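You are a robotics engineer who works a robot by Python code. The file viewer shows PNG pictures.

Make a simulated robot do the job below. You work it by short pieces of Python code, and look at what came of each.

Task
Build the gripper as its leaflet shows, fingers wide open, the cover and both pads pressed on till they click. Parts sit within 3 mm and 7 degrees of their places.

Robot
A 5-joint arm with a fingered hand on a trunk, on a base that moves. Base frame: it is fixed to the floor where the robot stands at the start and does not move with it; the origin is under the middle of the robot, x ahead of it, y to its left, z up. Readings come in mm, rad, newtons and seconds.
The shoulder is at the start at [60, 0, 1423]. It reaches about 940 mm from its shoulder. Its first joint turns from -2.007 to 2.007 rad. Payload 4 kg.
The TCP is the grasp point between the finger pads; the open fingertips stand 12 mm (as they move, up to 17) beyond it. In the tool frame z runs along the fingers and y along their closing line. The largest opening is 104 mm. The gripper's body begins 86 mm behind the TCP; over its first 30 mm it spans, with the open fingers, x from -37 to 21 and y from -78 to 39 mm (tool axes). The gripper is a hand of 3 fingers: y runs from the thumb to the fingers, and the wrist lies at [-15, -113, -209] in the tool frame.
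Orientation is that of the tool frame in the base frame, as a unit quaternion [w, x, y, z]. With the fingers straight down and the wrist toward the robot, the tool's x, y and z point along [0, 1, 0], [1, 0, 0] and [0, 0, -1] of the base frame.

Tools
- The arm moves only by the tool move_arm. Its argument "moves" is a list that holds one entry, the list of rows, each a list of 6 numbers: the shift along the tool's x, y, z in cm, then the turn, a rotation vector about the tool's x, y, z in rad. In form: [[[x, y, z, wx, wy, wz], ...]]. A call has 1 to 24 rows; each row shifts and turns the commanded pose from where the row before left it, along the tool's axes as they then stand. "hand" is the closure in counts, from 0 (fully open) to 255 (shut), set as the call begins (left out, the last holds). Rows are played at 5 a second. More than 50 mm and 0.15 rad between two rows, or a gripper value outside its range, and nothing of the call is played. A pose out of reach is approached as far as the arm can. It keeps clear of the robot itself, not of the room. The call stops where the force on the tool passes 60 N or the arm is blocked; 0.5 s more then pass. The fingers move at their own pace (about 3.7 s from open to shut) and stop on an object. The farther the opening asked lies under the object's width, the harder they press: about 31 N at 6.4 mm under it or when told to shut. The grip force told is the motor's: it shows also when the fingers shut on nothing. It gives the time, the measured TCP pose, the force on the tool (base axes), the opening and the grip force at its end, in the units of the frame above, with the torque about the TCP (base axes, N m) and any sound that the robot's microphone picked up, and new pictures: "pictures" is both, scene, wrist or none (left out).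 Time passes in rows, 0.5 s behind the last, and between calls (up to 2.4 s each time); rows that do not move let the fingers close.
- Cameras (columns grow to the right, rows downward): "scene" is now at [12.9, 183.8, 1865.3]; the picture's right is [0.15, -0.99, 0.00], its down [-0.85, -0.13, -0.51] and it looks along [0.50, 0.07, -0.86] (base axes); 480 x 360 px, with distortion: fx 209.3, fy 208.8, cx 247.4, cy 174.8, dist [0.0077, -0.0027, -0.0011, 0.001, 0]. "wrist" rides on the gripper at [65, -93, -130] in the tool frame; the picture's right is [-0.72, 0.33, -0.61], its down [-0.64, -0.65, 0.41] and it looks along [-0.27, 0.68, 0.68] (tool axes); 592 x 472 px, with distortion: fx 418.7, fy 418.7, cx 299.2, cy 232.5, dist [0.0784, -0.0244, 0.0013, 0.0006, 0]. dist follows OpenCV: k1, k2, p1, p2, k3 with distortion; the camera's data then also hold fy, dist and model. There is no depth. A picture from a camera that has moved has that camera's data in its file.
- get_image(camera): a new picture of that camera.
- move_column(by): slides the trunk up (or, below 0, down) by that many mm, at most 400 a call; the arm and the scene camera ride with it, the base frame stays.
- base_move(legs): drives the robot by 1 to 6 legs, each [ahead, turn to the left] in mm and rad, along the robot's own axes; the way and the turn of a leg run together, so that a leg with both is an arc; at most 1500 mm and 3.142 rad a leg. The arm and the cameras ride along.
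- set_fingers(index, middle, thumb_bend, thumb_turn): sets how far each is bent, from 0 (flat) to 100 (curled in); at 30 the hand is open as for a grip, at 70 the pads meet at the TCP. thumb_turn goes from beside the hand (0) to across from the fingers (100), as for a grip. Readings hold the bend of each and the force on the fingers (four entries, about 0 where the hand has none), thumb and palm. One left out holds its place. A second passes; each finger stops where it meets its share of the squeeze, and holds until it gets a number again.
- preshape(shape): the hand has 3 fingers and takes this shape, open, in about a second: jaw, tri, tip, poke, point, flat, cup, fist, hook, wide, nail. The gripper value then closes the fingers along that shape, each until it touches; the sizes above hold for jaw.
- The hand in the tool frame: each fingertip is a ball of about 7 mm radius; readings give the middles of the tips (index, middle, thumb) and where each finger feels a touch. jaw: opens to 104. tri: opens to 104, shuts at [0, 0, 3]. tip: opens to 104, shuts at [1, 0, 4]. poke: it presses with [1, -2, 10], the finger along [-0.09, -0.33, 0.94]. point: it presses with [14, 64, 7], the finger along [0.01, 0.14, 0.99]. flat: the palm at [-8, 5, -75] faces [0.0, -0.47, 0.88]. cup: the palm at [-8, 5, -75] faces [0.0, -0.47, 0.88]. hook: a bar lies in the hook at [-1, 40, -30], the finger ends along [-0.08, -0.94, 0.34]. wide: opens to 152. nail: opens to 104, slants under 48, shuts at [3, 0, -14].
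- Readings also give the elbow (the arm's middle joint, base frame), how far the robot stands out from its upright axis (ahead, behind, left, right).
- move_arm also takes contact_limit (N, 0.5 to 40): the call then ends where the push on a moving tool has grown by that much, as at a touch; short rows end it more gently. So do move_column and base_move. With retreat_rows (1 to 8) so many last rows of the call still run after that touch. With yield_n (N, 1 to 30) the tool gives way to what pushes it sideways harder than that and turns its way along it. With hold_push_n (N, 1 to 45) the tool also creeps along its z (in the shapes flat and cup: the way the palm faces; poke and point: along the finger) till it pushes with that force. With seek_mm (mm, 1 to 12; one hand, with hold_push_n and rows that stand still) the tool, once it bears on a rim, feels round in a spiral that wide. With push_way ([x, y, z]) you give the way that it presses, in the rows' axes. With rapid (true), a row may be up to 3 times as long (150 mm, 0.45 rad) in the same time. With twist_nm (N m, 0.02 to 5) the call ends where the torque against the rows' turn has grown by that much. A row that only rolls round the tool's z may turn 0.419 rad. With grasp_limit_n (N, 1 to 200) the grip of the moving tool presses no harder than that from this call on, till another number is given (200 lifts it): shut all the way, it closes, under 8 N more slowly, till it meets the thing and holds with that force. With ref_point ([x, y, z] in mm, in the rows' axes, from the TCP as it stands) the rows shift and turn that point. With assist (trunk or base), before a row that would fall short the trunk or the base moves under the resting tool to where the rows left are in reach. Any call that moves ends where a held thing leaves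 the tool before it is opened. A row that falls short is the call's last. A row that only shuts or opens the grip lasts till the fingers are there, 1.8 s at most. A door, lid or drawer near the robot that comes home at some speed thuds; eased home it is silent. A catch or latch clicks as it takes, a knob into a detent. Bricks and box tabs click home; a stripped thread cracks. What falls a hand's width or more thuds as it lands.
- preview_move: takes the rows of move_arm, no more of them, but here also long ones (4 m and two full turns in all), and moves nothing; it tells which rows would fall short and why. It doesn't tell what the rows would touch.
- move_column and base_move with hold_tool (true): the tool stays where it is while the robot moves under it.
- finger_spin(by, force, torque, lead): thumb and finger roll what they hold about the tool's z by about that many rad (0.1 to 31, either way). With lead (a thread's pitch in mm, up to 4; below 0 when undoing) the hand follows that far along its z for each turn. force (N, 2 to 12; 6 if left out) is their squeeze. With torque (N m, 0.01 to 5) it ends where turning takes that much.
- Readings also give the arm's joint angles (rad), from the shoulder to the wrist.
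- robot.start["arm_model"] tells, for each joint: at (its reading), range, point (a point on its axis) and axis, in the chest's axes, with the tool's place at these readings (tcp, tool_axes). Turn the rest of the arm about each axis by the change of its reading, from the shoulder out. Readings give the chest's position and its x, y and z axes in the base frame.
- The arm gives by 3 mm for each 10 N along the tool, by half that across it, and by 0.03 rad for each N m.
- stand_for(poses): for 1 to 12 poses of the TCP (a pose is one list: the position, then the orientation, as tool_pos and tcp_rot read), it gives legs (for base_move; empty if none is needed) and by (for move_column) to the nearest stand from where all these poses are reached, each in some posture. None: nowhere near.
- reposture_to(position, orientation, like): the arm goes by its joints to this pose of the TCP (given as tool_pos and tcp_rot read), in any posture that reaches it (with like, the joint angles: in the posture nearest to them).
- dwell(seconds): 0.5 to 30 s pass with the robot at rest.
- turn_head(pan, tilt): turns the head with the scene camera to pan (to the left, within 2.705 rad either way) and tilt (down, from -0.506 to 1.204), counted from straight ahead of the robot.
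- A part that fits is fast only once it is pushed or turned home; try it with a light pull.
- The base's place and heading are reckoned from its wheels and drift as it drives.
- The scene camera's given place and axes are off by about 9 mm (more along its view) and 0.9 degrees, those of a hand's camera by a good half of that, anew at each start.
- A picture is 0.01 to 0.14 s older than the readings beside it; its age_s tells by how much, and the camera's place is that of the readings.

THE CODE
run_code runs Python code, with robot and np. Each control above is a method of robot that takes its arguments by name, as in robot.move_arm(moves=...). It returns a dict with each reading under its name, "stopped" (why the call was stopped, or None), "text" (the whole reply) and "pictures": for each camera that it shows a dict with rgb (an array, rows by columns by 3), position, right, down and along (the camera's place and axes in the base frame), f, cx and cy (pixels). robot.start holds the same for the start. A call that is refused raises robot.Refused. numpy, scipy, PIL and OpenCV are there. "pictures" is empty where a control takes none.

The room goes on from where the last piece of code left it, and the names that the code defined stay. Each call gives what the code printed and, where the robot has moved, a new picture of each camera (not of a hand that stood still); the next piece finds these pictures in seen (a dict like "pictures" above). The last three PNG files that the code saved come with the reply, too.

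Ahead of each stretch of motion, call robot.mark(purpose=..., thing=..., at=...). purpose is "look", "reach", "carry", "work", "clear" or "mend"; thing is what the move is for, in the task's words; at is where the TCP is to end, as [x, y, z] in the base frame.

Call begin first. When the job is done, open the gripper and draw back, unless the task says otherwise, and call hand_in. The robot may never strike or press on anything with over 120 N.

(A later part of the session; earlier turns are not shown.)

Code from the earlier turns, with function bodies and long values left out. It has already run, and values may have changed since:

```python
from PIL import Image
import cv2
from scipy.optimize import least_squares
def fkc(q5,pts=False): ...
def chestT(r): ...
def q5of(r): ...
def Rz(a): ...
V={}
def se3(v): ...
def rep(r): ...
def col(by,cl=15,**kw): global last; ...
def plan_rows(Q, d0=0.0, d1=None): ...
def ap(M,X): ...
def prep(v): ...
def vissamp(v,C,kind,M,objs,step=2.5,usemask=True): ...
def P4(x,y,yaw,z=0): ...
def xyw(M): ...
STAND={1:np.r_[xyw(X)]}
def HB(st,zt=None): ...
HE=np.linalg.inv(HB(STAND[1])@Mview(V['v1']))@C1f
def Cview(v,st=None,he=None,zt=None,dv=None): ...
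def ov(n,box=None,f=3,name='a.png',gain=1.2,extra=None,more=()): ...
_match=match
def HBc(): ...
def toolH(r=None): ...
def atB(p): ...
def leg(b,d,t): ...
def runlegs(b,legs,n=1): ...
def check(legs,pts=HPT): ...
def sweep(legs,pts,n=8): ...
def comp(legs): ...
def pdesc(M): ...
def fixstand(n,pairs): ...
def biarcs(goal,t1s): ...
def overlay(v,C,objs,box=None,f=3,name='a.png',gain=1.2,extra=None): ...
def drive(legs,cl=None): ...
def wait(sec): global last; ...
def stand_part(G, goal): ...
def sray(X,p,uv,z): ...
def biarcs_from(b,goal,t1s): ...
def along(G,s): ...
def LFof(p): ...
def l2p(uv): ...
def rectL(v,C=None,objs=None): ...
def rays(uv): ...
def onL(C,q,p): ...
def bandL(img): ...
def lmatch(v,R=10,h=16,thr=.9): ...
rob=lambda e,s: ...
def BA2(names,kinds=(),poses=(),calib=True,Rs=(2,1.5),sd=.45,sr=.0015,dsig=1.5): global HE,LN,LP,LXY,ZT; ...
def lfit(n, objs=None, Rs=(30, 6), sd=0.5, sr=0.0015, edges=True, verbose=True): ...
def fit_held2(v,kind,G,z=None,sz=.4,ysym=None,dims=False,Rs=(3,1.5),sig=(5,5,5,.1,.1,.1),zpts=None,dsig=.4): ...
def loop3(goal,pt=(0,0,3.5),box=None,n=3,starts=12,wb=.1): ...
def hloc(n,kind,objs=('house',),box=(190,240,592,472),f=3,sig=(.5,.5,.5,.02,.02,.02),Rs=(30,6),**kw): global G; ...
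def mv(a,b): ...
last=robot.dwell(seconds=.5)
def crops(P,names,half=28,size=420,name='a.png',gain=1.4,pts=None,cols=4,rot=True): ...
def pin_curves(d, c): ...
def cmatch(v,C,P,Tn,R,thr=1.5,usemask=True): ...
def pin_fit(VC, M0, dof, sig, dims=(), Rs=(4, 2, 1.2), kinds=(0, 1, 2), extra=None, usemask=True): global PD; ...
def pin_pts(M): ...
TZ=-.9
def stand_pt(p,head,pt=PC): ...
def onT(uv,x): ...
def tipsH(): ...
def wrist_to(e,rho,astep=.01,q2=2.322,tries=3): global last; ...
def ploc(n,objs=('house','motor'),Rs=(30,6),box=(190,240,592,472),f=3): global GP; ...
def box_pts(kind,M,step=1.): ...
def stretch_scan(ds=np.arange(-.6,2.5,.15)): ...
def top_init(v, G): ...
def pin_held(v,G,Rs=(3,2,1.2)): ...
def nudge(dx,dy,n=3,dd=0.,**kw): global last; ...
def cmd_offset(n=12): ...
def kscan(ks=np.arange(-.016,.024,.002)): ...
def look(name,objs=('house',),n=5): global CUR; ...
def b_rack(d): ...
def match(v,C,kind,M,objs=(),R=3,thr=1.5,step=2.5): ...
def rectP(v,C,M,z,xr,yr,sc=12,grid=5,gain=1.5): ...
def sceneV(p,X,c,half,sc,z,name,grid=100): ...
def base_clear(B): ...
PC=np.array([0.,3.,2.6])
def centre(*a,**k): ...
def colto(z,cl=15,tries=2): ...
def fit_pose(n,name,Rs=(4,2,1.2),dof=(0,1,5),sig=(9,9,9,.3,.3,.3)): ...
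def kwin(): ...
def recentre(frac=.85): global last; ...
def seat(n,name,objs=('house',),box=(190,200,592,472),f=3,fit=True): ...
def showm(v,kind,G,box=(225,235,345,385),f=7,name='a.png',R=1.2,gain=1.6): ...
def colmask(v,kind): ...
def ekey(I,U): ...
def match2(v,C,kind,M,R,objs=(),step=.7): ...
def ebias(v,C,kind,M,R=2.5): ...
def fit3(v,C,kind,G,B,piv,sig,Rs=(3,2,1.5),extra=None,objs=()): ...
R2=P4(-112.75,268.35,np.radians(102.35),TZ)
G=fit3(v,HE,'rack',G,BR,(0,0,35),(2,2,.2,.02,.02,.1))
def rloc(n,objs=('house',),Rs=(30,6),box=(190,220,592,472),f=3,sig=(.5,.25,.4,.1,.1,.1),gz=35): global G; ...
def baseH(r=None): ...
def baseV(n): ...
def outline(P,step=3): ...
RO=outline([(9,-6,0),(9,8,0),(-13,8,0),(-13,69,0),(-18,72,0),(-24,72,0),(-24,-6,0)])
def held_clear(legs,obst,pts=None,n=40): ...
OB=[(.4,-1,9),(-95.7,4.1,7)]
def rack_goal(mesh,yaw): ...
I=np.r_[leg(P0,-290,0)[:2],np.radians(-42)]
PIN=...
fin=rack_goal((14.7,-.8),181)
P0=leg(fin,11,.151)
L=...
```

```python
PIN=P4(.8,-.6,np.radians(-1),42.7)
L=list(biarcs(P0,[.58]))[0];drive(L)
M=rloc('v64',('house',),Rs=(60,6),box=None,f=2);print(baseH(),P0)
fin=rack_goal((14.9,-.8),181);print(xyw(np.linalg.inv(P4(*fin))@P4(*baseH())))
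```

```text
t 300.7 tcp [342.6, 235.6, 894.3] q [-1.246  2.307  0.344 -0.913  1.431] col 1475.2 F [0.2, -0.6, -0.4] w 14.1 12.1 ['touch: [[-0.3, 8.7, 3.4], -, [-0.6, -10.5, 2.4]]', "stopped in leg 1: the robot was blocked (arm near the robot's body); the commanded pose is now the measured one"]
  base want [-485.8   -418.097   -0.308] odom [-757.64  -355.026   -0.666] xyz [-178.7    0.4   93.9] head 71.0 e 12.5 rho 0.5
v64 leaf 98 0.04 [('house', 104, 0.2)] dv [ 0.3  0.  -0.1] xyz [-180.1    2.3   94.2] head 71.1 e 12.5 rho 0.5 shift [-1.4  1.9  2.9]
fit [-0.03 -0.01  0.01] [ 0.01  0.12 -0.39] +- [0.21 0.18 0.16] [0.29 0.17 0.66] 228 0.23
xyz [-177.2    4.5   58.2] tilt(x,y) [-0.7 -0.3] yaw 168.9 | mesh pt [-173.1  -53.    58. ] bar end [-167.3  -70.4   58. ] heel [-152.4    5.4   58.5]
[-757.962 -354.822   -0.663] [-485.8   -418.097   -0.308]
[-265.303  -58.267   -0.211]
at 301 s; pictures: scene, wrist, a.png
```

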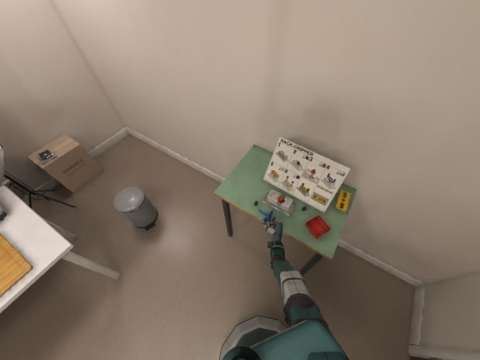

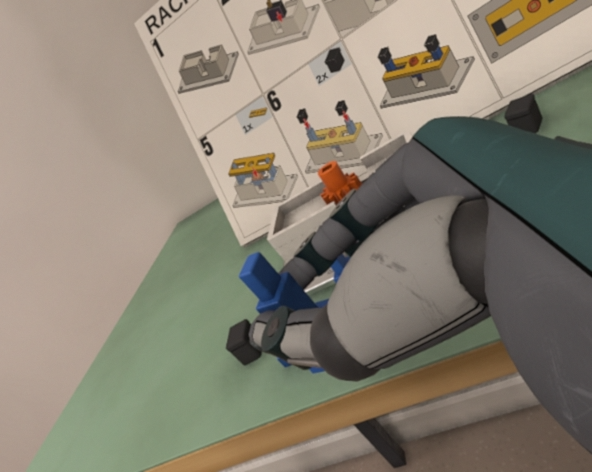

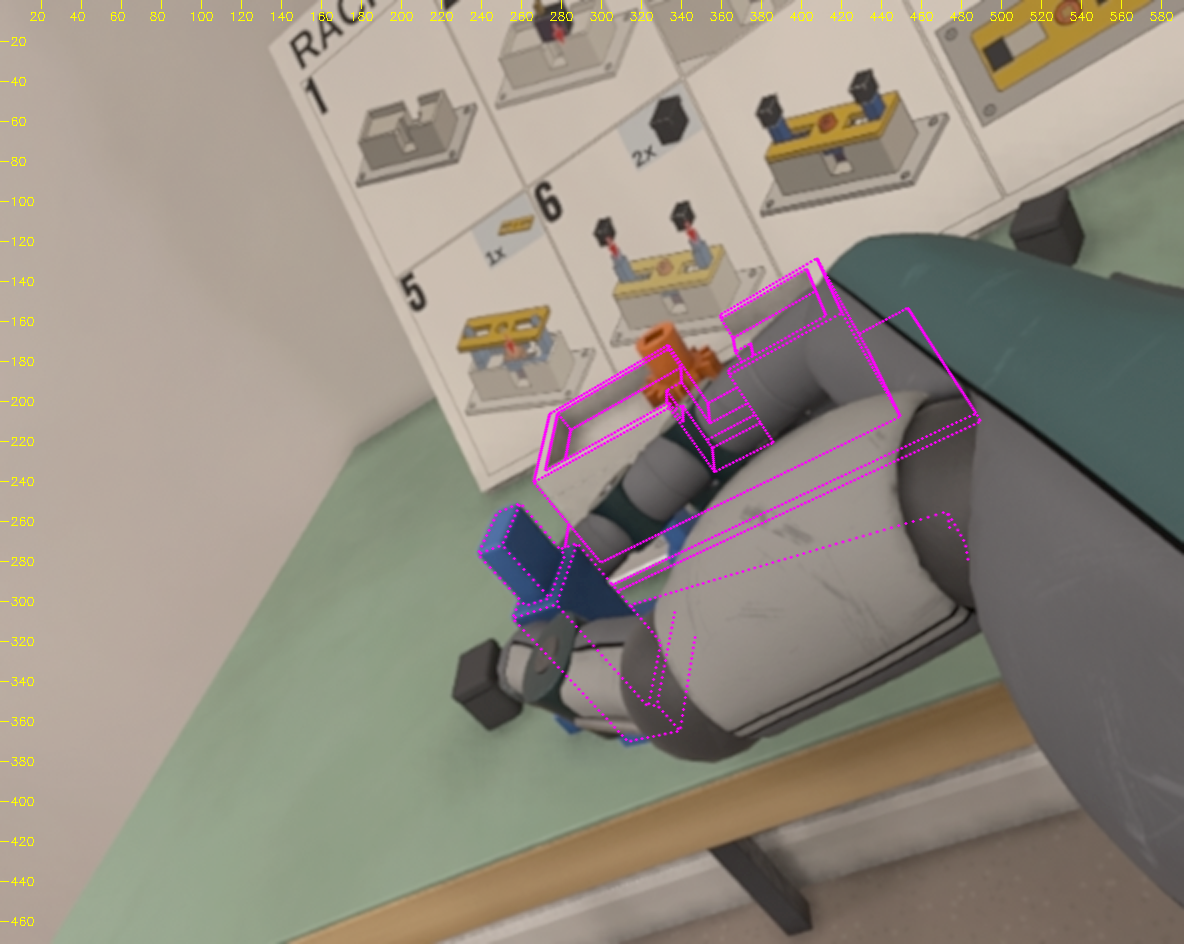

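```python
P0=leg(fin,11,.151)
L=list(biarcs(P0,[.50]))[0];print(L,check(L),held_clear(L,OB));kwin()
drive(L)
M=rloc('v65',('house',),Rs=(60,6),box=None,f=2);print(baseH(),P0)
fin=rack_goal((14.9,-.8),181);print(xyw(np.linalg.inv(P4(*fin))@P4(*baseH())))
```

```text
[[ 14.882   0.5  ]
 [268.225  -0.138]] (np.float64(68.99923764257551), np.float64(135.98993135313057)) [53.3, 49.8]
q2 2.307 win (np.float64(-0.004), np.float64(0.006))
t 304.4 tcp [397.7, 378.8, 894.3] q [-1.246  2.307  0.346 -0.913  1.431] col 1475.9 F [0.4, 0.3, -0.2] w 14.1 11.9 ['touch: [[0.1, 9.4, 2.7], -, [0.2, -9.2, 3.4]]']
  base want [-483.652 -422.398   -0.301] odom [-486.97  -426.065   -0.31 ] xyz [-69.1 108.5  93.5] head 91.4 e 12.5 rho 0.4
v65 leaf 15 0.04 [] dv [ 0.5  0.  -0.1] xyz [-69.9 116.3  94. ] head 91.9 e 12.5 rho 0.5 shift [-0.7  7.8  9.4]
fit [-0.03 -0.04  0.01] [ 0.03 -0.02  0.06] +- [0.22 0.19 0.16] [0.32 0.19 0.66] 215 0.25
xyz [-67.9 119.4  58. ] tilt(x,y) [-0.6 -0.5] yaw -170.2 | mesh pt [-43.7  67.1  57.8] bar end [-32.   52.9  57.8] heel [-45.1 129.1  58.3]
[-482.688 -422.147   -0.301] [-483.652 -422.398   -0.301]
[11.619  0.582  0.153]
at 304 s; pictures: scene, wrist, a.png
```

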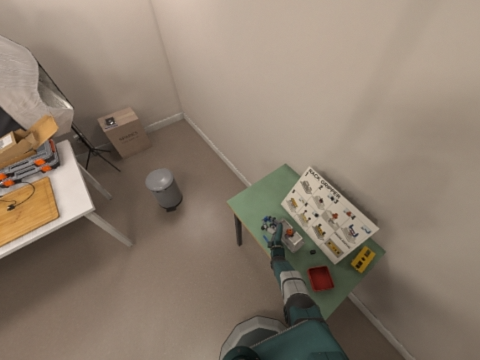

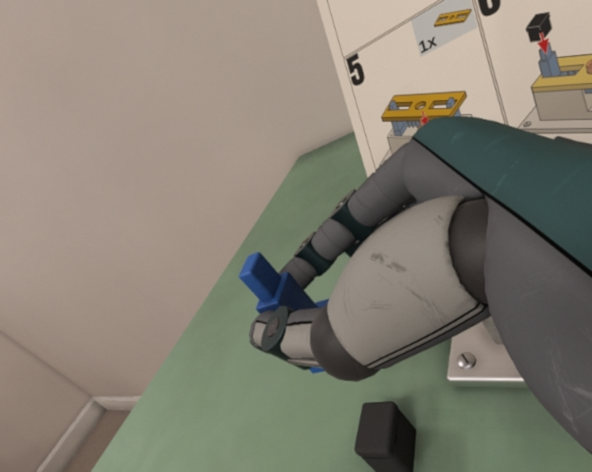

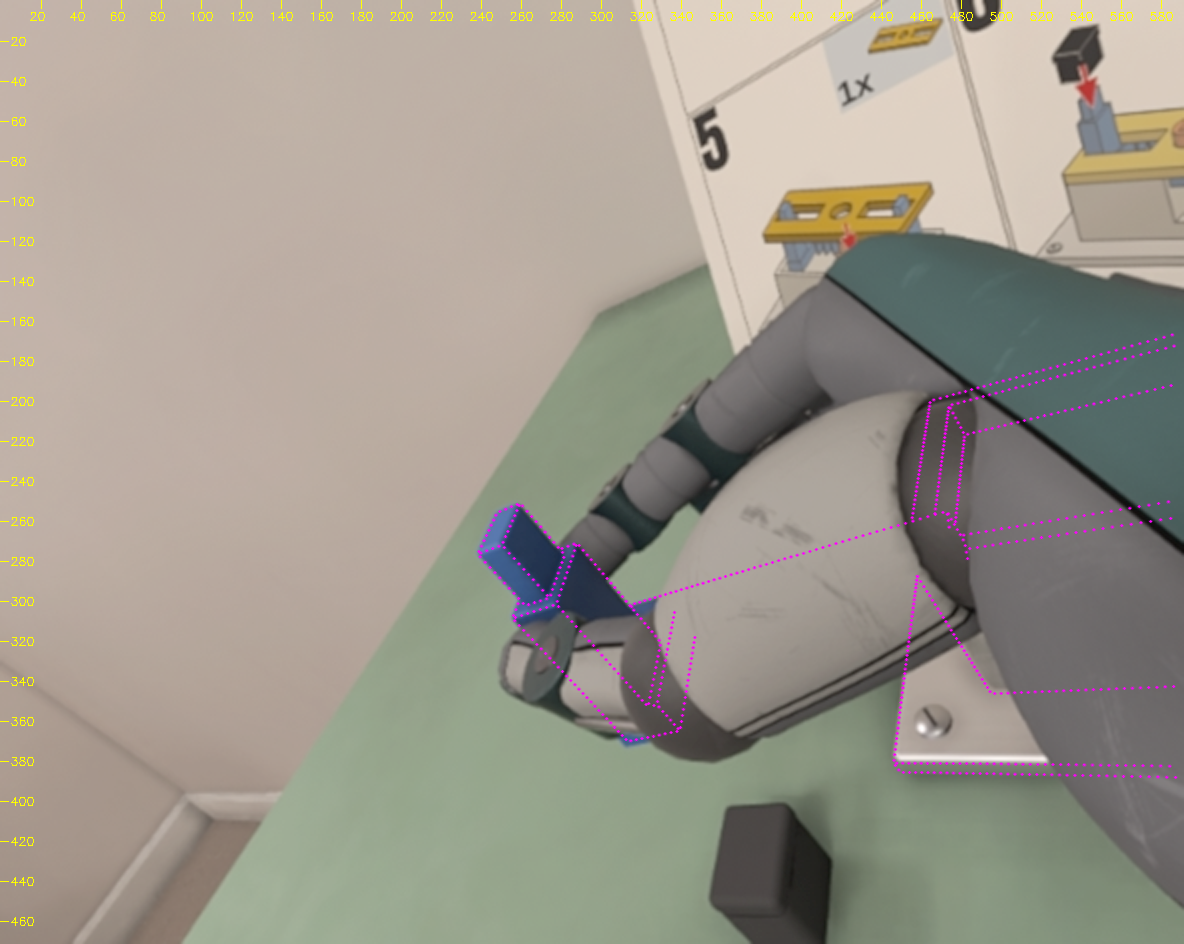

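```python
def arc_from(b,p,pt):
    M=np.linalg.inv(P4(*baseH()))@toolH()
    return least_squares(lambda x:ap(P4(*leg(b,*x))@M,pt)[0,:2]-np.array(p[:2]),[0,0.],x_scale=[100,.1]).x
def endpose(L): return P4(*runlegs(baseH(),L)[-1])@np.linalg.inv(P4(*baseH()))@toolH()@G
Ept=ap(G,[-13,70,0])[0];Mpt=ap(G,[-15,55.6,0])[0]
for wp in ((14,12),(16,14),(16,8),(18,8)):
    l1=arc_from(baseH(),wp,Ept);l2=arc_from(leg(baseH(),*l1),(14.9,-.8),Mpt);L=np.array([l1,l2]);print(wp,L.round(3).tolist(),np.round(check(L)),held_clear(L,OB),pdesc(endpose(L)))
```

```text
(14, 12) [[26.727, -0.07], [-42.762, -0.091]] [43. 79.] [3.6, 65.0] xyz [-0.6 54.6 57.5] tilt(x,y) [-0.6 -0.4] yaw -179.4
(16, 14) [[32.628, -0.062], [-49.493, -0.1]] [39. 79.] [3.6, 65.0] xyz [-0.6 54.7 57.5] tilt(x,y) [-0.6 -0.4] yaw -179.5
(16, 8) [[24.258, -0.08], [-40.059, -0.08]] [45. 79.] [3.6, 65.0] xyz [-0.7 54.6 57.5] tilt(x,y) [-0.6 -0.4] yaw -179.4
(18, 8) [[27.356, -0.078], [-43.634, -0.083]] [43. 79.] [3.6, 65.0] xyz [-0.6 54.7 57.5] tilt(x,y) [-0.6 -0.4] yaw -179.5
at 304 s; pictures: none, as the robot has not moved
```

```python
drive(comp([arc_from(baseH(),(17,11),Ept)]),3)
M=rloc('v66',('house',),Rs=(40,6),box=None,f=2);mv('v65','v66')
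L=[arc_from(baseH(),(14.9,-.8),ap(G,[-15,55.6,0])[0])];print(L,held_clear(L,OB),pdesc(endpose(L)))
```

```text
t 305.6 tcp [479.0, 368.2, 895.5] q [-1.246  2.307  0.346 -0.913  1.431] col 1476.2 F [0.1, 0.1, -0.8] w 13.9 12.1 ['touch: [[-0.5, 8.7, 3.6], -, [0.2, -8.6, 3.6]]']
  base want [-451.58  -433.044   -0.373] odom [-451.321 -434.079   -0.373] xyz [-0.9 73.4 93.9] head 87.8 e 12.5 rho 0.4
v66 leaf 19 0.06 [('house', 68, 0.39)] dv [ 0.2  0.  -0.1] xyz [ 0.2 73.5 94.1] head 87.8 e 12.5 rho 0.4 shift [1.1 0.2 0.5]
fit [-0.5   0.11 -0.06] [-0.4   0.41  1.5 ] +- [0.22 0.18 0.17] [0.38 0.31 0.63] 211 0.25
xyz [ 3.1 76.7 58.1] tilt(x,y) [-0.9 -0.9] yaw -172.8 | mesh pt [24.9 23.4 57.6] bar end [36.   8.7 57.5] heel [26.3 85.4 58.6]
real [ 34.8  -1.8 -71.4] odom [ 30.3  -5.3 -71.9] cmd [[33.0, -72.6]]
[array([-56.126,  -0.095])] [3.5, 87.9] xyz [-1.8 54.3 57.8] tilt(x,y) [-1.  -0.8] yaw -178.3
at 306 s; pictures: scene, wrist, a.png
```

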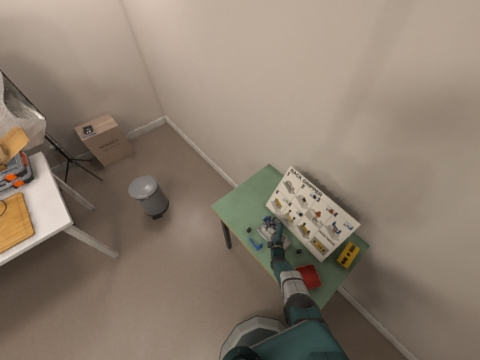

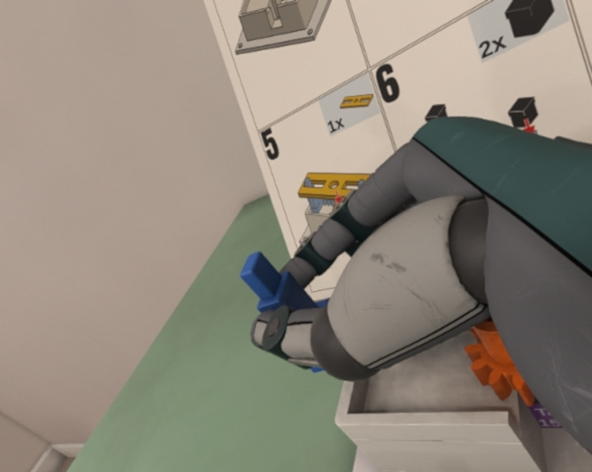

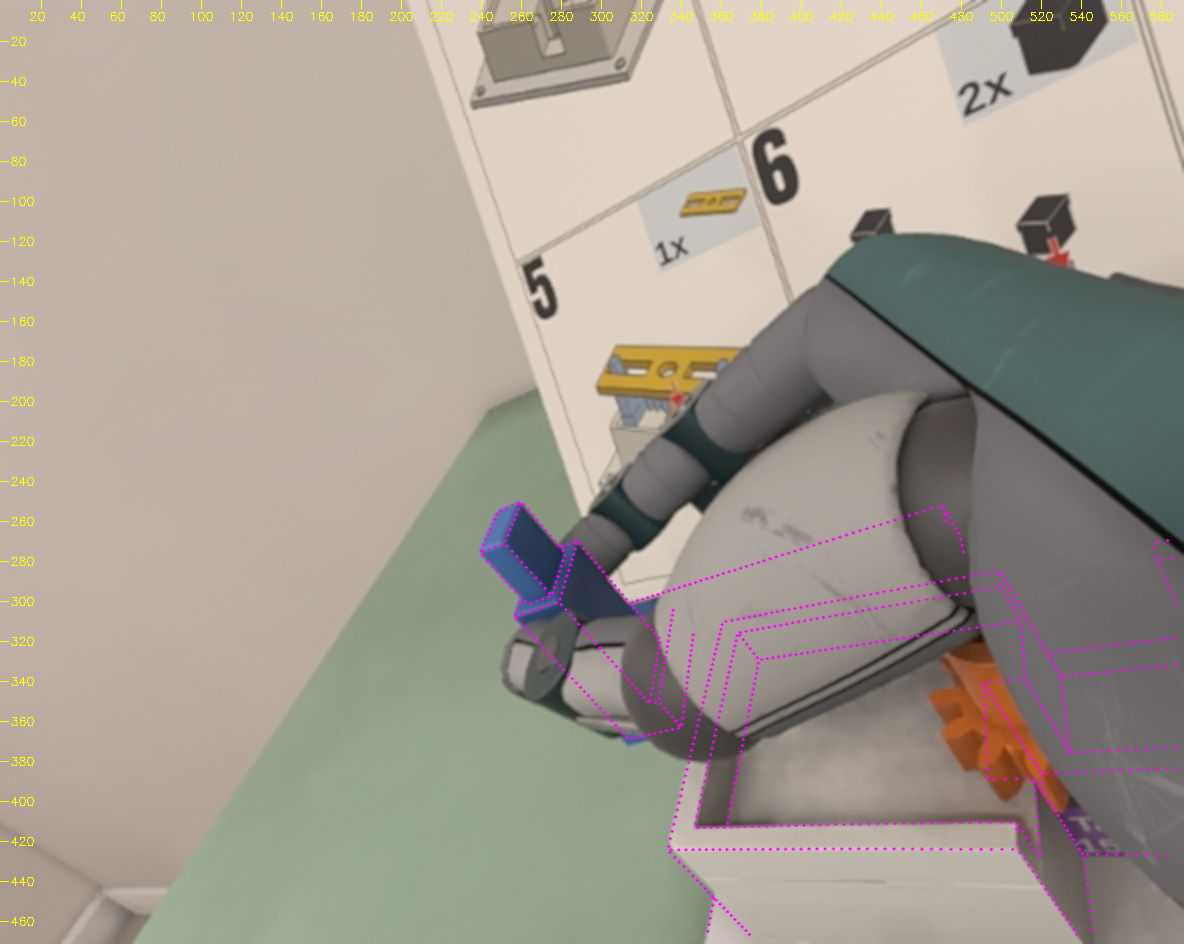

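```python
def regam(v,g):
    w=dict(v);f=(v['w']['rgb'].astype(np.float32)/255)**g*255*(1.5 if g>1.2 else 1);f=cv2.GaussianBlur(f,(0,0),.6);w['g']=(cv2.Sobel(f,-1,1,0,ksize=3)/8,cv2.Sobel(f,-1,0,1,ksize=3)/8);return w
import io,contextlib
for g in (.5,1.,1.6):
    B=ebias(regam(V['v60'],g),Cview(V['v60']),'rack',R2);B9=ebias(regam(V['v59'],g),Cview(V['v59']),'rack',R2)
    for k in B9:
        if k[0]==2 and k[1]==1: B.setdefault(k,B9[k]*1.2)
    o=[]
    for n in ('v61','v62','v63','v64','v65','v66'):
        with contextlib.redirect_stdout(io.StringIO()): g_=fit3(regam(V[n],g),HE,'rack',G,B,(0,0,35),(.5,.25,.4,.1,.1,.1))
        o.append(pdesc(toolH()@g_))
    print(g,*o,sep='\n  ')
ims=[np.clip(cv2.resize(V[n]['w']['rgb'][245:380,232:336],None,fx=5.5,fy=5.5,interpolation=cv2.INTER_CUBIC)*1.4,0,255).astype(np.uint8) for n in ('v62','v65','v66')]
for im in ims:
    for p in vissamp(V['v66'],HE,'rack',G,(),1.,False)[3]: cv2.circle(im,tuple(((p-[232,245]+.5)*5.5).astype(int)),1,(255,0,255),-1)
Image.fromarray(np.hstack(ims)).save('a.png')
```

```text
0.5
  xyz [ 2.2 76.2 57.9] tilt(x,y) [-0.2 -0.1] yaw -174.6
  xyz [ 2.3 76.6 57.8] tilt(x,y) [-0.4 -0.6] yaw -175.1
  xyz [ 2.4 76.5 57.7] tilt(x,y) [-0.4 -0.3] yaw -174.0
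  xyz [ 2.4 76.5 57.8] tilt(x,y) [-0.6 -0.4] yaw -174.3
  xyz [ 2.5 76.5 57.8] tilt(x,y) [-0.5 -0.3] yaw -174.3
  xyz [ 3.2 76.7 57.8] tilt(x,y) [-0.9 -0.8] yaw -172.8
1.0
  xyz [ 2.2 76.1 57.8] tilt(x,y) [-0.2  0.1] yaw -174.7
  xyz [ 2.3 76.5 57.8] tilt(x,y) [-0.4 -0.5] yaw -175.1
  xyz [ 2.4 76.4 57.7] tilt(x,y) [-0.4 -0.2] yaw -174.1
  xyz [ 2.5 76.4 57.8] tilt(x,y) [-0.5 -0.3] yaw -174.4
  xyz [ 2.5 76.4 57.8] tilt(x,y) [-0.5 -0.3] yaw -174.3
  xyz [ 3.2 76.6 57.8] tilt(x,y) [-0.9 -0.8] yaw -172.9
1.6
  xyz [ 2.2 76.2 57.8] tilt(x,y) [-0.2  0.1] yaw -174.8
  xyz [ 2.3 76.5 57.8] tilt(x,y) [-0.4 -0.5] yaw -175.2
  xyz [ 2.4 76.3 57.7] tilt(x,y) [-0.4 -0.2] yaw -174.6
  xyz [ 2.5 76.4 57.8] tilt(x,y) [-0.6 -0.2] yaw -174.9
  xyz [ 2.5 76.4 57.8] tilt(x,y) [-0.6 -0.3] yaw -174.6
  xyz [ 3.2 76.6 57.8] tilt(x,y) [-1.  -0.7] yaw -173.0
at 306 s; pictures: a.png
```

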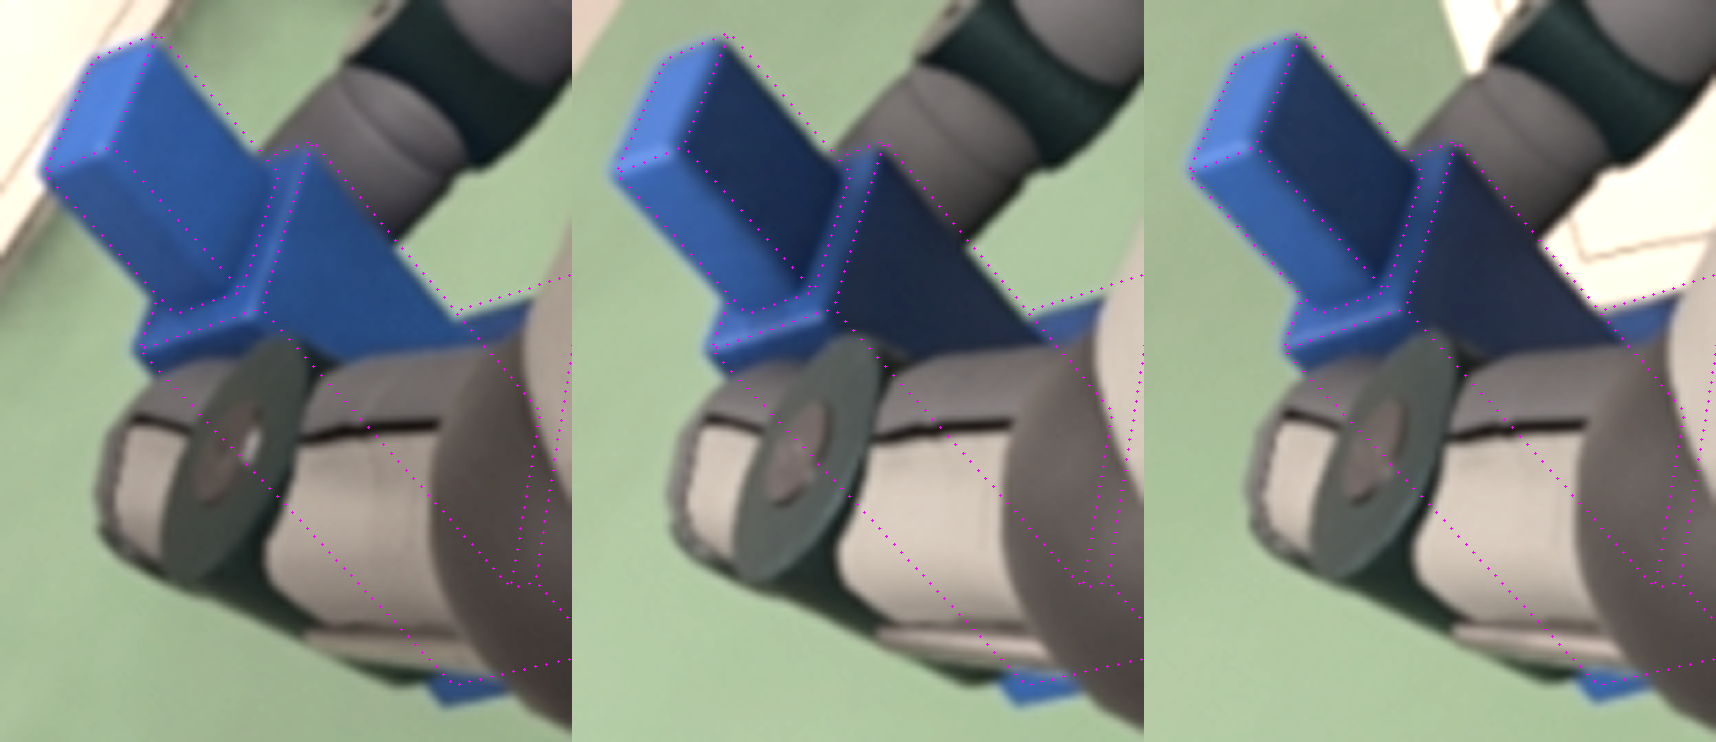

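```python
def match2(v,C,kind,M,R,objs=(),step=.7):
    prep(v);w=dict(v);cm=colmask(v,kind);w['m']=(1-cv2.dilate(cm.astype(np.uint8),cv2.getStructuringElement(cv2.MORPH_ELLIPSE,(2*int(R+1)+1,)*2))).astype(np.uint8)
    m=_match(w,C,kind,M,objs,R,1.5,step)
    at=lambda p:cm[np.clip(np.round(p[:,1]).astype(int),0,471),np.clip(np.round(p[:,0]).astype(int),0,591)]
    t=np.c_[m['N'][:,1],-m['N'][:,0]];k=np.zeros(len(t),bool)
    for s in (1,-1): k|=at(m['u']+1.3*s*m['N']+1.5*t)&at(m['u']+1.3*s*m['N']-1.5*t)&~at(m['u']-1.8*s*m['N']+1.5*t)&~at(m['u']-1.8*s*m['N']-1.5*t)
    return {a:b[k] for a,b in m.items()}
BR=ebias(V['v60'],Cview(V['v60']),'rack',R2);B9=ebias(V['v59'],Cview(V['v59']),'rack',R2)
for k in B9:
    if k[0]==2 and k[1]==1: BR.setdefault(k,B9[k]*1.2)
print({k:round(x,1) for k,x in BR.items()})
g_=np.linalg.inv(Cview(V['v61'])@np.linalg.inv(HE))@P4(-113.5,270.5,np.radians(101.5),TZ)
g_=fit3(V['v61'],HE,'rack',g_,BR,(0,0,35),(2,2,.05,.005,.005,.1));G61=g_;print(pdesc(toolH()@g_))
BR2=ebias(V['v61'],HE,'rack',G61,3.5);print({k:round(x,1) for k,x in BR2.items()});BR=BR2
for n in ('v62','v63','v64','v65','v66'):
    g_=fit3(V[n],HE,'rack',G61,BR,(0,0,35),(.5,.25,.4,.1,.1,.1),Rs=(3.5,3));print(pdesc(toolH()@g_))
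G=g_
L=[arc_from(baseH(),(14.9,-.8),ap(G,[-15,55.6,0])[0])];print(L,held_clear(L,OB),pdesc(endpose(L)))
```

```text
{(1, 0, 1, 2): 0.9, (0, 0, 2, 1): 0.3, (0, 2, 0, 1): -0.5, (1, 0, 2, 1): 0.6, (1, 2, 0, 1): -0.8, (2, 0, 2, 1): -0.4, (0, 0, 1, 2): 0.7, (1, 1, 0, 2): 0.0, (0, 1, 0, 2): 0.1, (2, 1, 0, 2): 2.2}
fit [0.04 0.04 0.  ] [ 0.08  0.1  -0.07] +- [0.13 0.12 0.05] [0.21 0.16 0.8 ] 110 0.06
xyz [ 2.1 76.1 57.9] tilt(x,y) [-0.1  0. ] yaw -174.6
{(1, 0, 1, 2): 0.9, (0, 0, 2, 1): 0.4, (0, 2, 0, 1): -0.5, (1, 0, 2, 1): 0.5, (1, 2, 0, 1): -0.7, (2, 0, 2, 1): -0.4, (0, 0, 1, 2): 0.7, (1, 1, 0, 2): 0.0, (2, 1, 2, 0): 1.9, (0, 1, 0, 2): 0.1}
fit [ 0.05  0.04 -0.07] [-0.53  0.38 -0.6 ] +- [0.23 0.2  0.16] [0.36 0.21 0.89] 114 0.12
xyz [ 2.2 76.4 57.8] tilt(x,y) [-0.4 -0.5] yaw -175.2
fit [ 0.01  0.   -0.12] [-0.54  0.42 -0.03] +- [0.23 0.2  0.16] [0.35 0.21 0.91] 104 0.11
xyz [ 2.3 76.5 57.8] tilt(x,y) [-0.5 -0.5] yaw -174.7
fit [ 0.04  0.02 -0.06] [-0.57  0.54 -0.35] +- [0.23 0.2  0.16] [0.34 0.2  0.85] 119 0.09
xyz [ 2.3 76.5 57.8] tilt(x,y) [-0.6 -0.6] yaw -175.0
fit [ 0.04  0.01 -0.05] [-0.56  0.52 -0.39] +- [0.23 0.2  0.16] [0.34 0.21 0.86] 117 0.1
xyz [ 2.3 76.5 57.9] tilt(x,y) [-0.6 -0.6] yaw -175.0
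fit [-0.41  0.12 -0.11] [-0.98  0.75  0.85] +- [0.24 0.2  0.16] [0.45 0.27 0.88] 98 0.12
xyz [ 2.9 76.7 57.8] tilt(x,y) [-0.7 -1. ] yaw -173.8
[array([-53.772,  -0.092])] [3.5, 88.7] xyz [-1.  54.5 57.8] tilt(x,y) [-0.8 -1. ] yaw -179.1
at 306 s; pictures: none, as the robot has not moved
```

```python
def rloc(n,objs=('house',),Rs=(30,6),box=(190,220,592,472),f=3,sig=(.6,.25,.5,.1,.1,.1)):
    global G
    v=look(n,list(objs));lfit(n,Rs=Rs)
    c=ap(Gref,[0,0,GZ])[0];ex=lambda g:(ap(g,[0,0,GZ])[0]-c)/[.5,.7,.25]
    G=fit3(v,HE,'rack',G,BR,(0,0,GZ),(3,3,3,.15,.15,.1),Rs=(5,3.5,3),extra=ex);M=toolH()@se3(v['dv'])@G;print(pdesc(M),'| mesh pt',ap(M,[-15,55.6,0])[0].round(1),'bar end',ap(M,[-24.1,71.6,0])[0].round(1),'heel',ap(M,[-24.1,-5.7,0])[0].round(1))
    ov(n,box,f,'a.png',1.3,more=[('rack',M)],extra=pin_pts(PIN)[-24:]);return M
Gref=G61;GZ=35
drive(comp(L),3)
M=rloc('v67',box=None,f=2);mv('v66','v67')
```

```text
t 307.3 tcp [481.3, 347.9, 896.7] q [-1.246  2.307  0.346 -0.913  1.431] col 1475.8 F [0.6, -0.2, -0.6] w 13.9 11.6 ['touch: [[0.2, 8.9, 3.2], -, [-1.0, -8.9, 3.3]]']
  base want [-501.763 -411.012   -0.467] odom [-501.349 -409.483   -0.465] xyz [-5.1 53.6 93.8] head 82.5 e 12.6 rho 0.5
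v67 leaf 38 0.07 [('house', 117, 0.22)] dv [ 0.8  0.  -0.2] xyz [-4.7 51.  94.5] head 82.3 e 12.5 rho 0.5 shift [ 0.4 -2.7 -3. ]
fit [-0.01  0.01 -0.08] [ 0.46 -0.34  0.24] +- [0.22 0.18 0.16] [0.42 0.21 0.9 ] 103 0.12
xyz [-1.9 53.6 58.4] tilt(x,y) [-0.5 -0.5] yaw -179.1 | mesh pt [14.  -1.8 58.1] bar end [ 23.3 -17.6  58. ] heel [22.1 59.7 58.7]
real [-57.4   2.8 -96.5] odom [-55.6   4.8 -93.4] cmd [[-56.8, -95.4]]
at 307 s; pictures: scene, wrist, a.png
```

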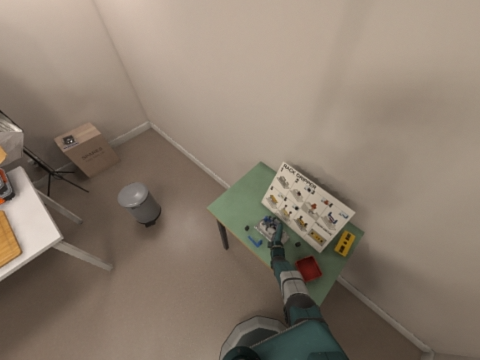

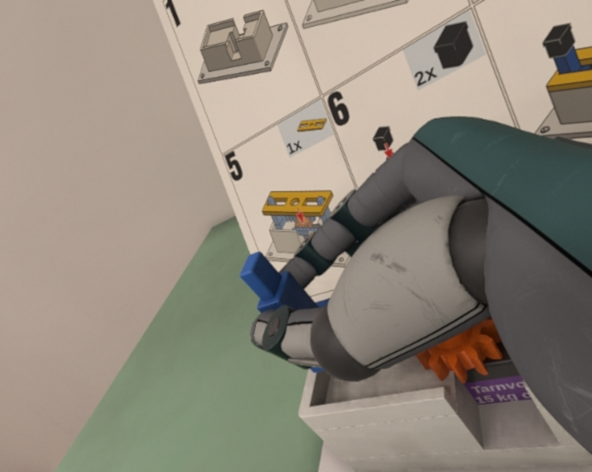

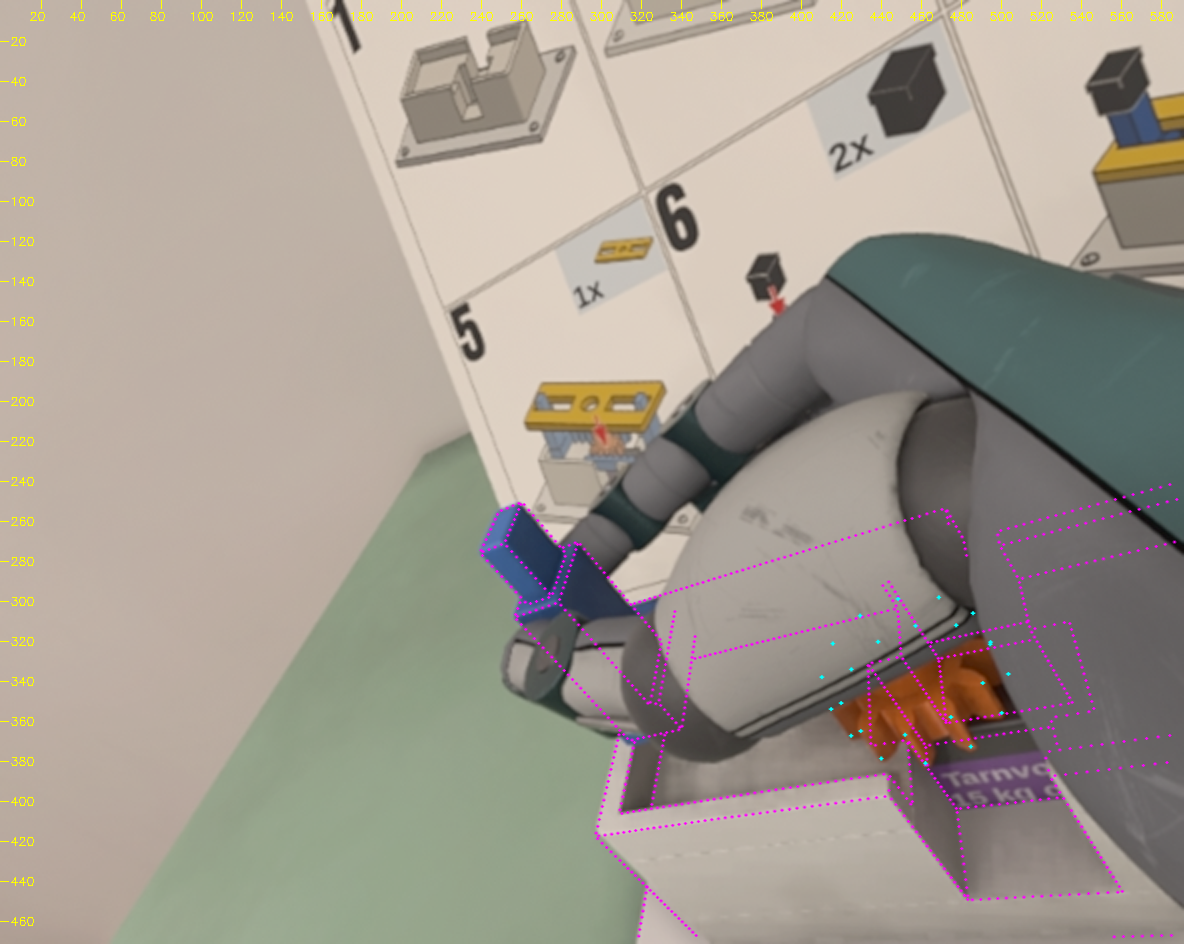

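```python
crops([-8,0,46],['v66','v67'],size=800,cols=2,pts=pin_pts(PIN)[-24:],half=20,name='b.png',gain=1.8)
robot.mark(purpose='work',thing='rack (rear)',at=atB([-4,52,79]))
col(-12,1.2);M=rloc('v68');print(last['finger forces'])
```

```text
t 308.7 tcp [481.2, 346.1, 883.2] q [-1.248  2.321  0.319 -0.899  1.431] col 1465.8 F [0.0, -0.5, 0.4] w 13.9 12.1 ['touch: [[0.0, 9.5, 2.3], -, [1.0, -9.2, 3.0]]']
v68 leaf 34 0.04 [('house', 87, 0.23)] dv [-0.8 -0.   0.2] xyz [-4.6 51.  82.2] head 82.3 e 12.5 rho 0.4 shift [ 0.9 -0.9 -1.3]
fit [-0.04 -0.01 -0.02] [0.1  0.1  0.21] +- [0.22 0.18 0.15] [0.41 0.2  0.89] 100 0.12
xyz [-1.8 53.5 46. ] tilt(x,y) [-0.6 -0.4] yaw -178.8 | mesh pt [14.4 -1.7 45.8] bar end [ 23.8 -17.5  45.8] heel [22.2 59.7 46.3]
[9.6, 0.0, 0.1, 0.0, 9.7, 0.0]
at 309 s; pictures: scene, wrist, b.png, a.png
```

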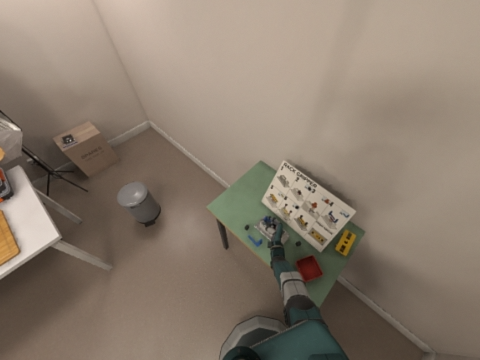

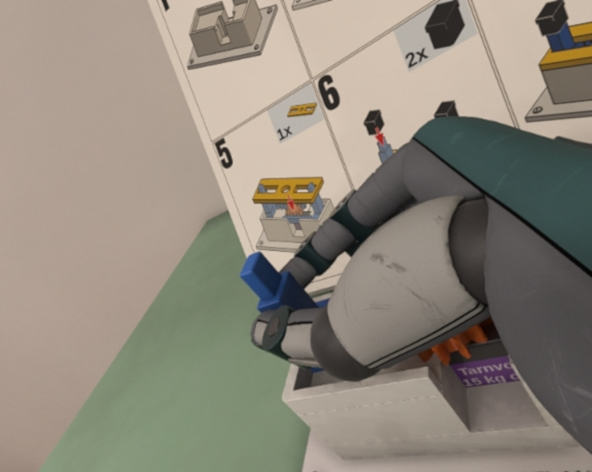

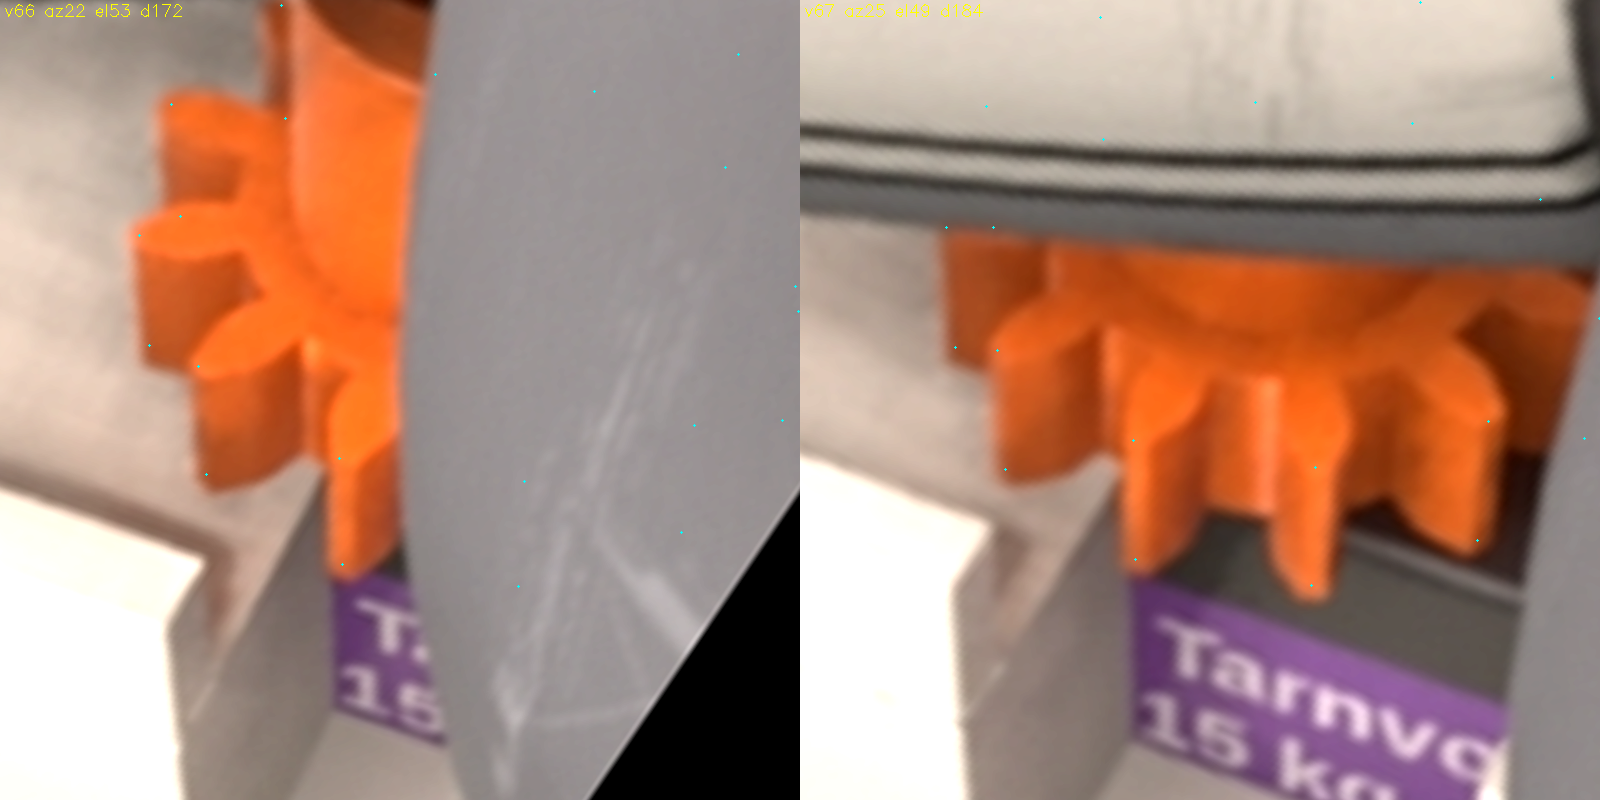

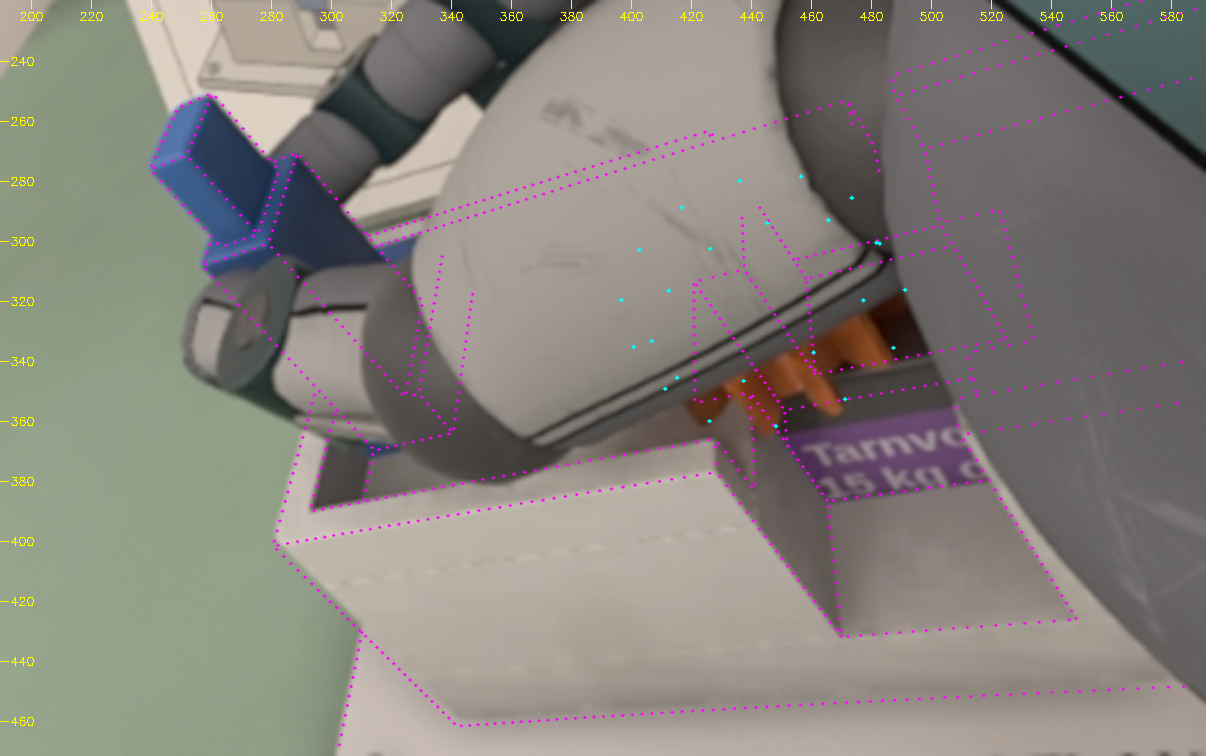

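```python
kwin();nudge(1.7,1.8,3,.2);M=rloc('v69')
col(-(M[2,3]-42.4)-.3,2.5);M=rloc('v70');print(last['finger forces'])
```

```text
q2 2.321 win (np.float64(0.004), np.float64(0.026))
nudge [-0.    -0.004] dz 1.7
t 309.6 tcp [481.5, 346.4, 883.4] q [-1.248  2.321  0.319 -0.901  1.431] col 1465.8 F [0.8, 0.3, 0.3] w 13.9 11.5 ['touch: [[0.2, 8.8, 3.5], -, [0.2, -9.0, 2.1]]', "stopped in row 2: the arm was blocked (arm near the robot's body); the commanded pose is now the measured one"]
v69 leaf 35 0.04 [('house', 89, 0.25)] dv [-1.  -0.   0.2] xyz [-4.4 51.1 82.3] head 82.3 e 12.5 rho 0.4 shift [ 0.1  0.1 -0.1]
fit [-0.01  0.01 -0.  ] [ 0.08 -0.02  0.01] +- [0.22 0.17 0.15] [0.38 0.2  0.88] 103 0.13
xyz [-1.6 53.6 46.2] tilt(x,y) [-0.6 -0.3] yaw -178.8 | mesh pt [14.6 -1.6 46. ] bar end [ 24.  -17.5  46. ] heel [22.4 59.8 46.5]
t 310.3 tcp [481.5, 346.4, 883.4] q [-1.248  2.321  0.319 -0.901  1.431] col 1465.8 F [-0.3, -0.4, 0.2] w 13.9 11.7 ['touch: [[0.1, 9.5, 2.6], -, [0.5, -9.4, 3.2]]', "stopped: the arm was blocked (arm near the robot's body); the commanded pose is now the measured one"]
v70 leaf 35 0.04 [('house', 88, 0.23)] dv [-1.  -0.   0.2] xyz [-4.4 51.1 82.3] head 82.3 e 12.5 rho 0.4 shift [ 0. -0.  0.]
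fit [ 0.  0. -0.] [-0.01  0.01  0.07] +- [0.22 0.18 0.15] [0.39 0.2  0.88] 103 0.12
xyz [-1.5 53.6 46.1] tilt(x,y) [-0.6 -0.4] yaw -178.7 | mesh pt [14.7 -1.6 45.9] bar end [ 24.2 -17.4  45.9] heel [22.4 59.9 46.4]
[9.7, 0.1, 0.0, 0.0, 9.6, 0.0]
at 310 s; pictures: scene, wrist, a.png
```

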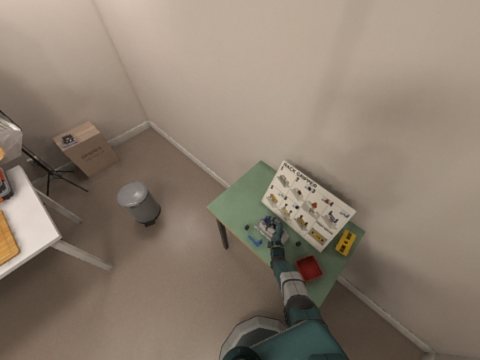

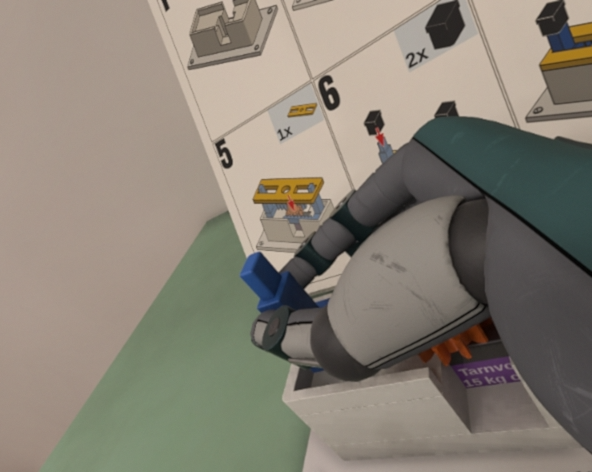

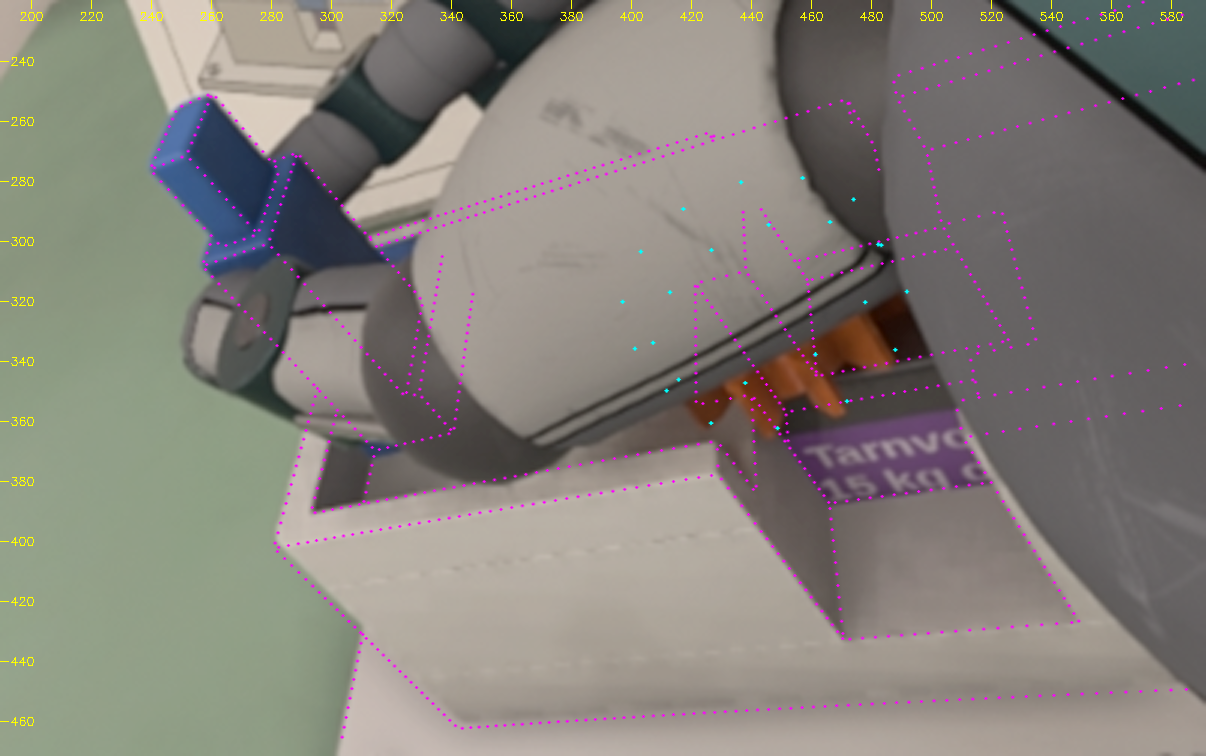

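```python
def amove(dq,n,frac=.5,**kw):
    # joint step dq, with the elbow stretch biased so that the shoulder ends in the middle of the window the guard allows
    global last
    w=kwin() or (0,0);q=q5of(last);k=w[0]+frac*(w[1]-w[0]);dq=np.array(dq,float);S=np.array([0,1,-1.96,.96,0])
    Q=[q+dq*(i+1)/n+S*(k-dq[1]*(i+1)/n) for i in range(n)]
    last=robot.move_arm(moves=[plan_rows(Q)],pictures='none',**kw);rep(last);return not last['stopped']
def nudge(dx,dy,n=3,**kw):
    q=q5of(last);X=HBc()@chestT(last);f=lambda d:(X@fkc(q+d))[:3,3]
    A=np.array([[1,0,0,0,0],[0,0,1,-1,0]],float);J=np.array([(f(a*1e-4)-f(a*0))/1e-4 for a in A]).T
    c=np.linalg.solve(J[:2],[dx,dy]);print('nudge',c.round(4),'dz %.1f'%(J[2]@c));return amove(c@A,n,**kw)
nudge(1.5,1.5);M=rloc('v69')
```

```text
nudge [-0.    -0.007] dz 1.5
q2 2.321 win (np.float64(0.0), np.float64(0.008))
t 311.0 tcp [481.5, 346.6, 885.4] q [-1.248  2.309  0.34  -0.911  1.431] col 1465.8 F [0.3, 0.2, -0.3] w 14.2 12.8 ['touch: [[-0.2, 9.2, 3.6], -, [-0.2, -9.0, 2.5]]']
v69 leaf 36 0.05 [('house', 89, 0.24)] dv [-0.9 -0.   0.2] xyz [-4.1 51.4 83.5] head 82.3 e 12.5 rho 0.5 shift [-0.1 -0.  -0.1]
fit [-0.01  0.01  0.08] [-0.15 -0.68 -0.45] +- [0.22 0.17 0.15] [0.41 0.21 0.93] 92 0.11
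xyz [-1.6 54.1 47.4] tilt(x,y) [ 0.  -0.5] yaw -179.2 | mesh pt [14.2 -1.3 46.9] bar end [ 23.5 -17.2  46.7] heel [22.4 60.1 47.5]
at 311 s; pictures: scene, wrist, a.png
```

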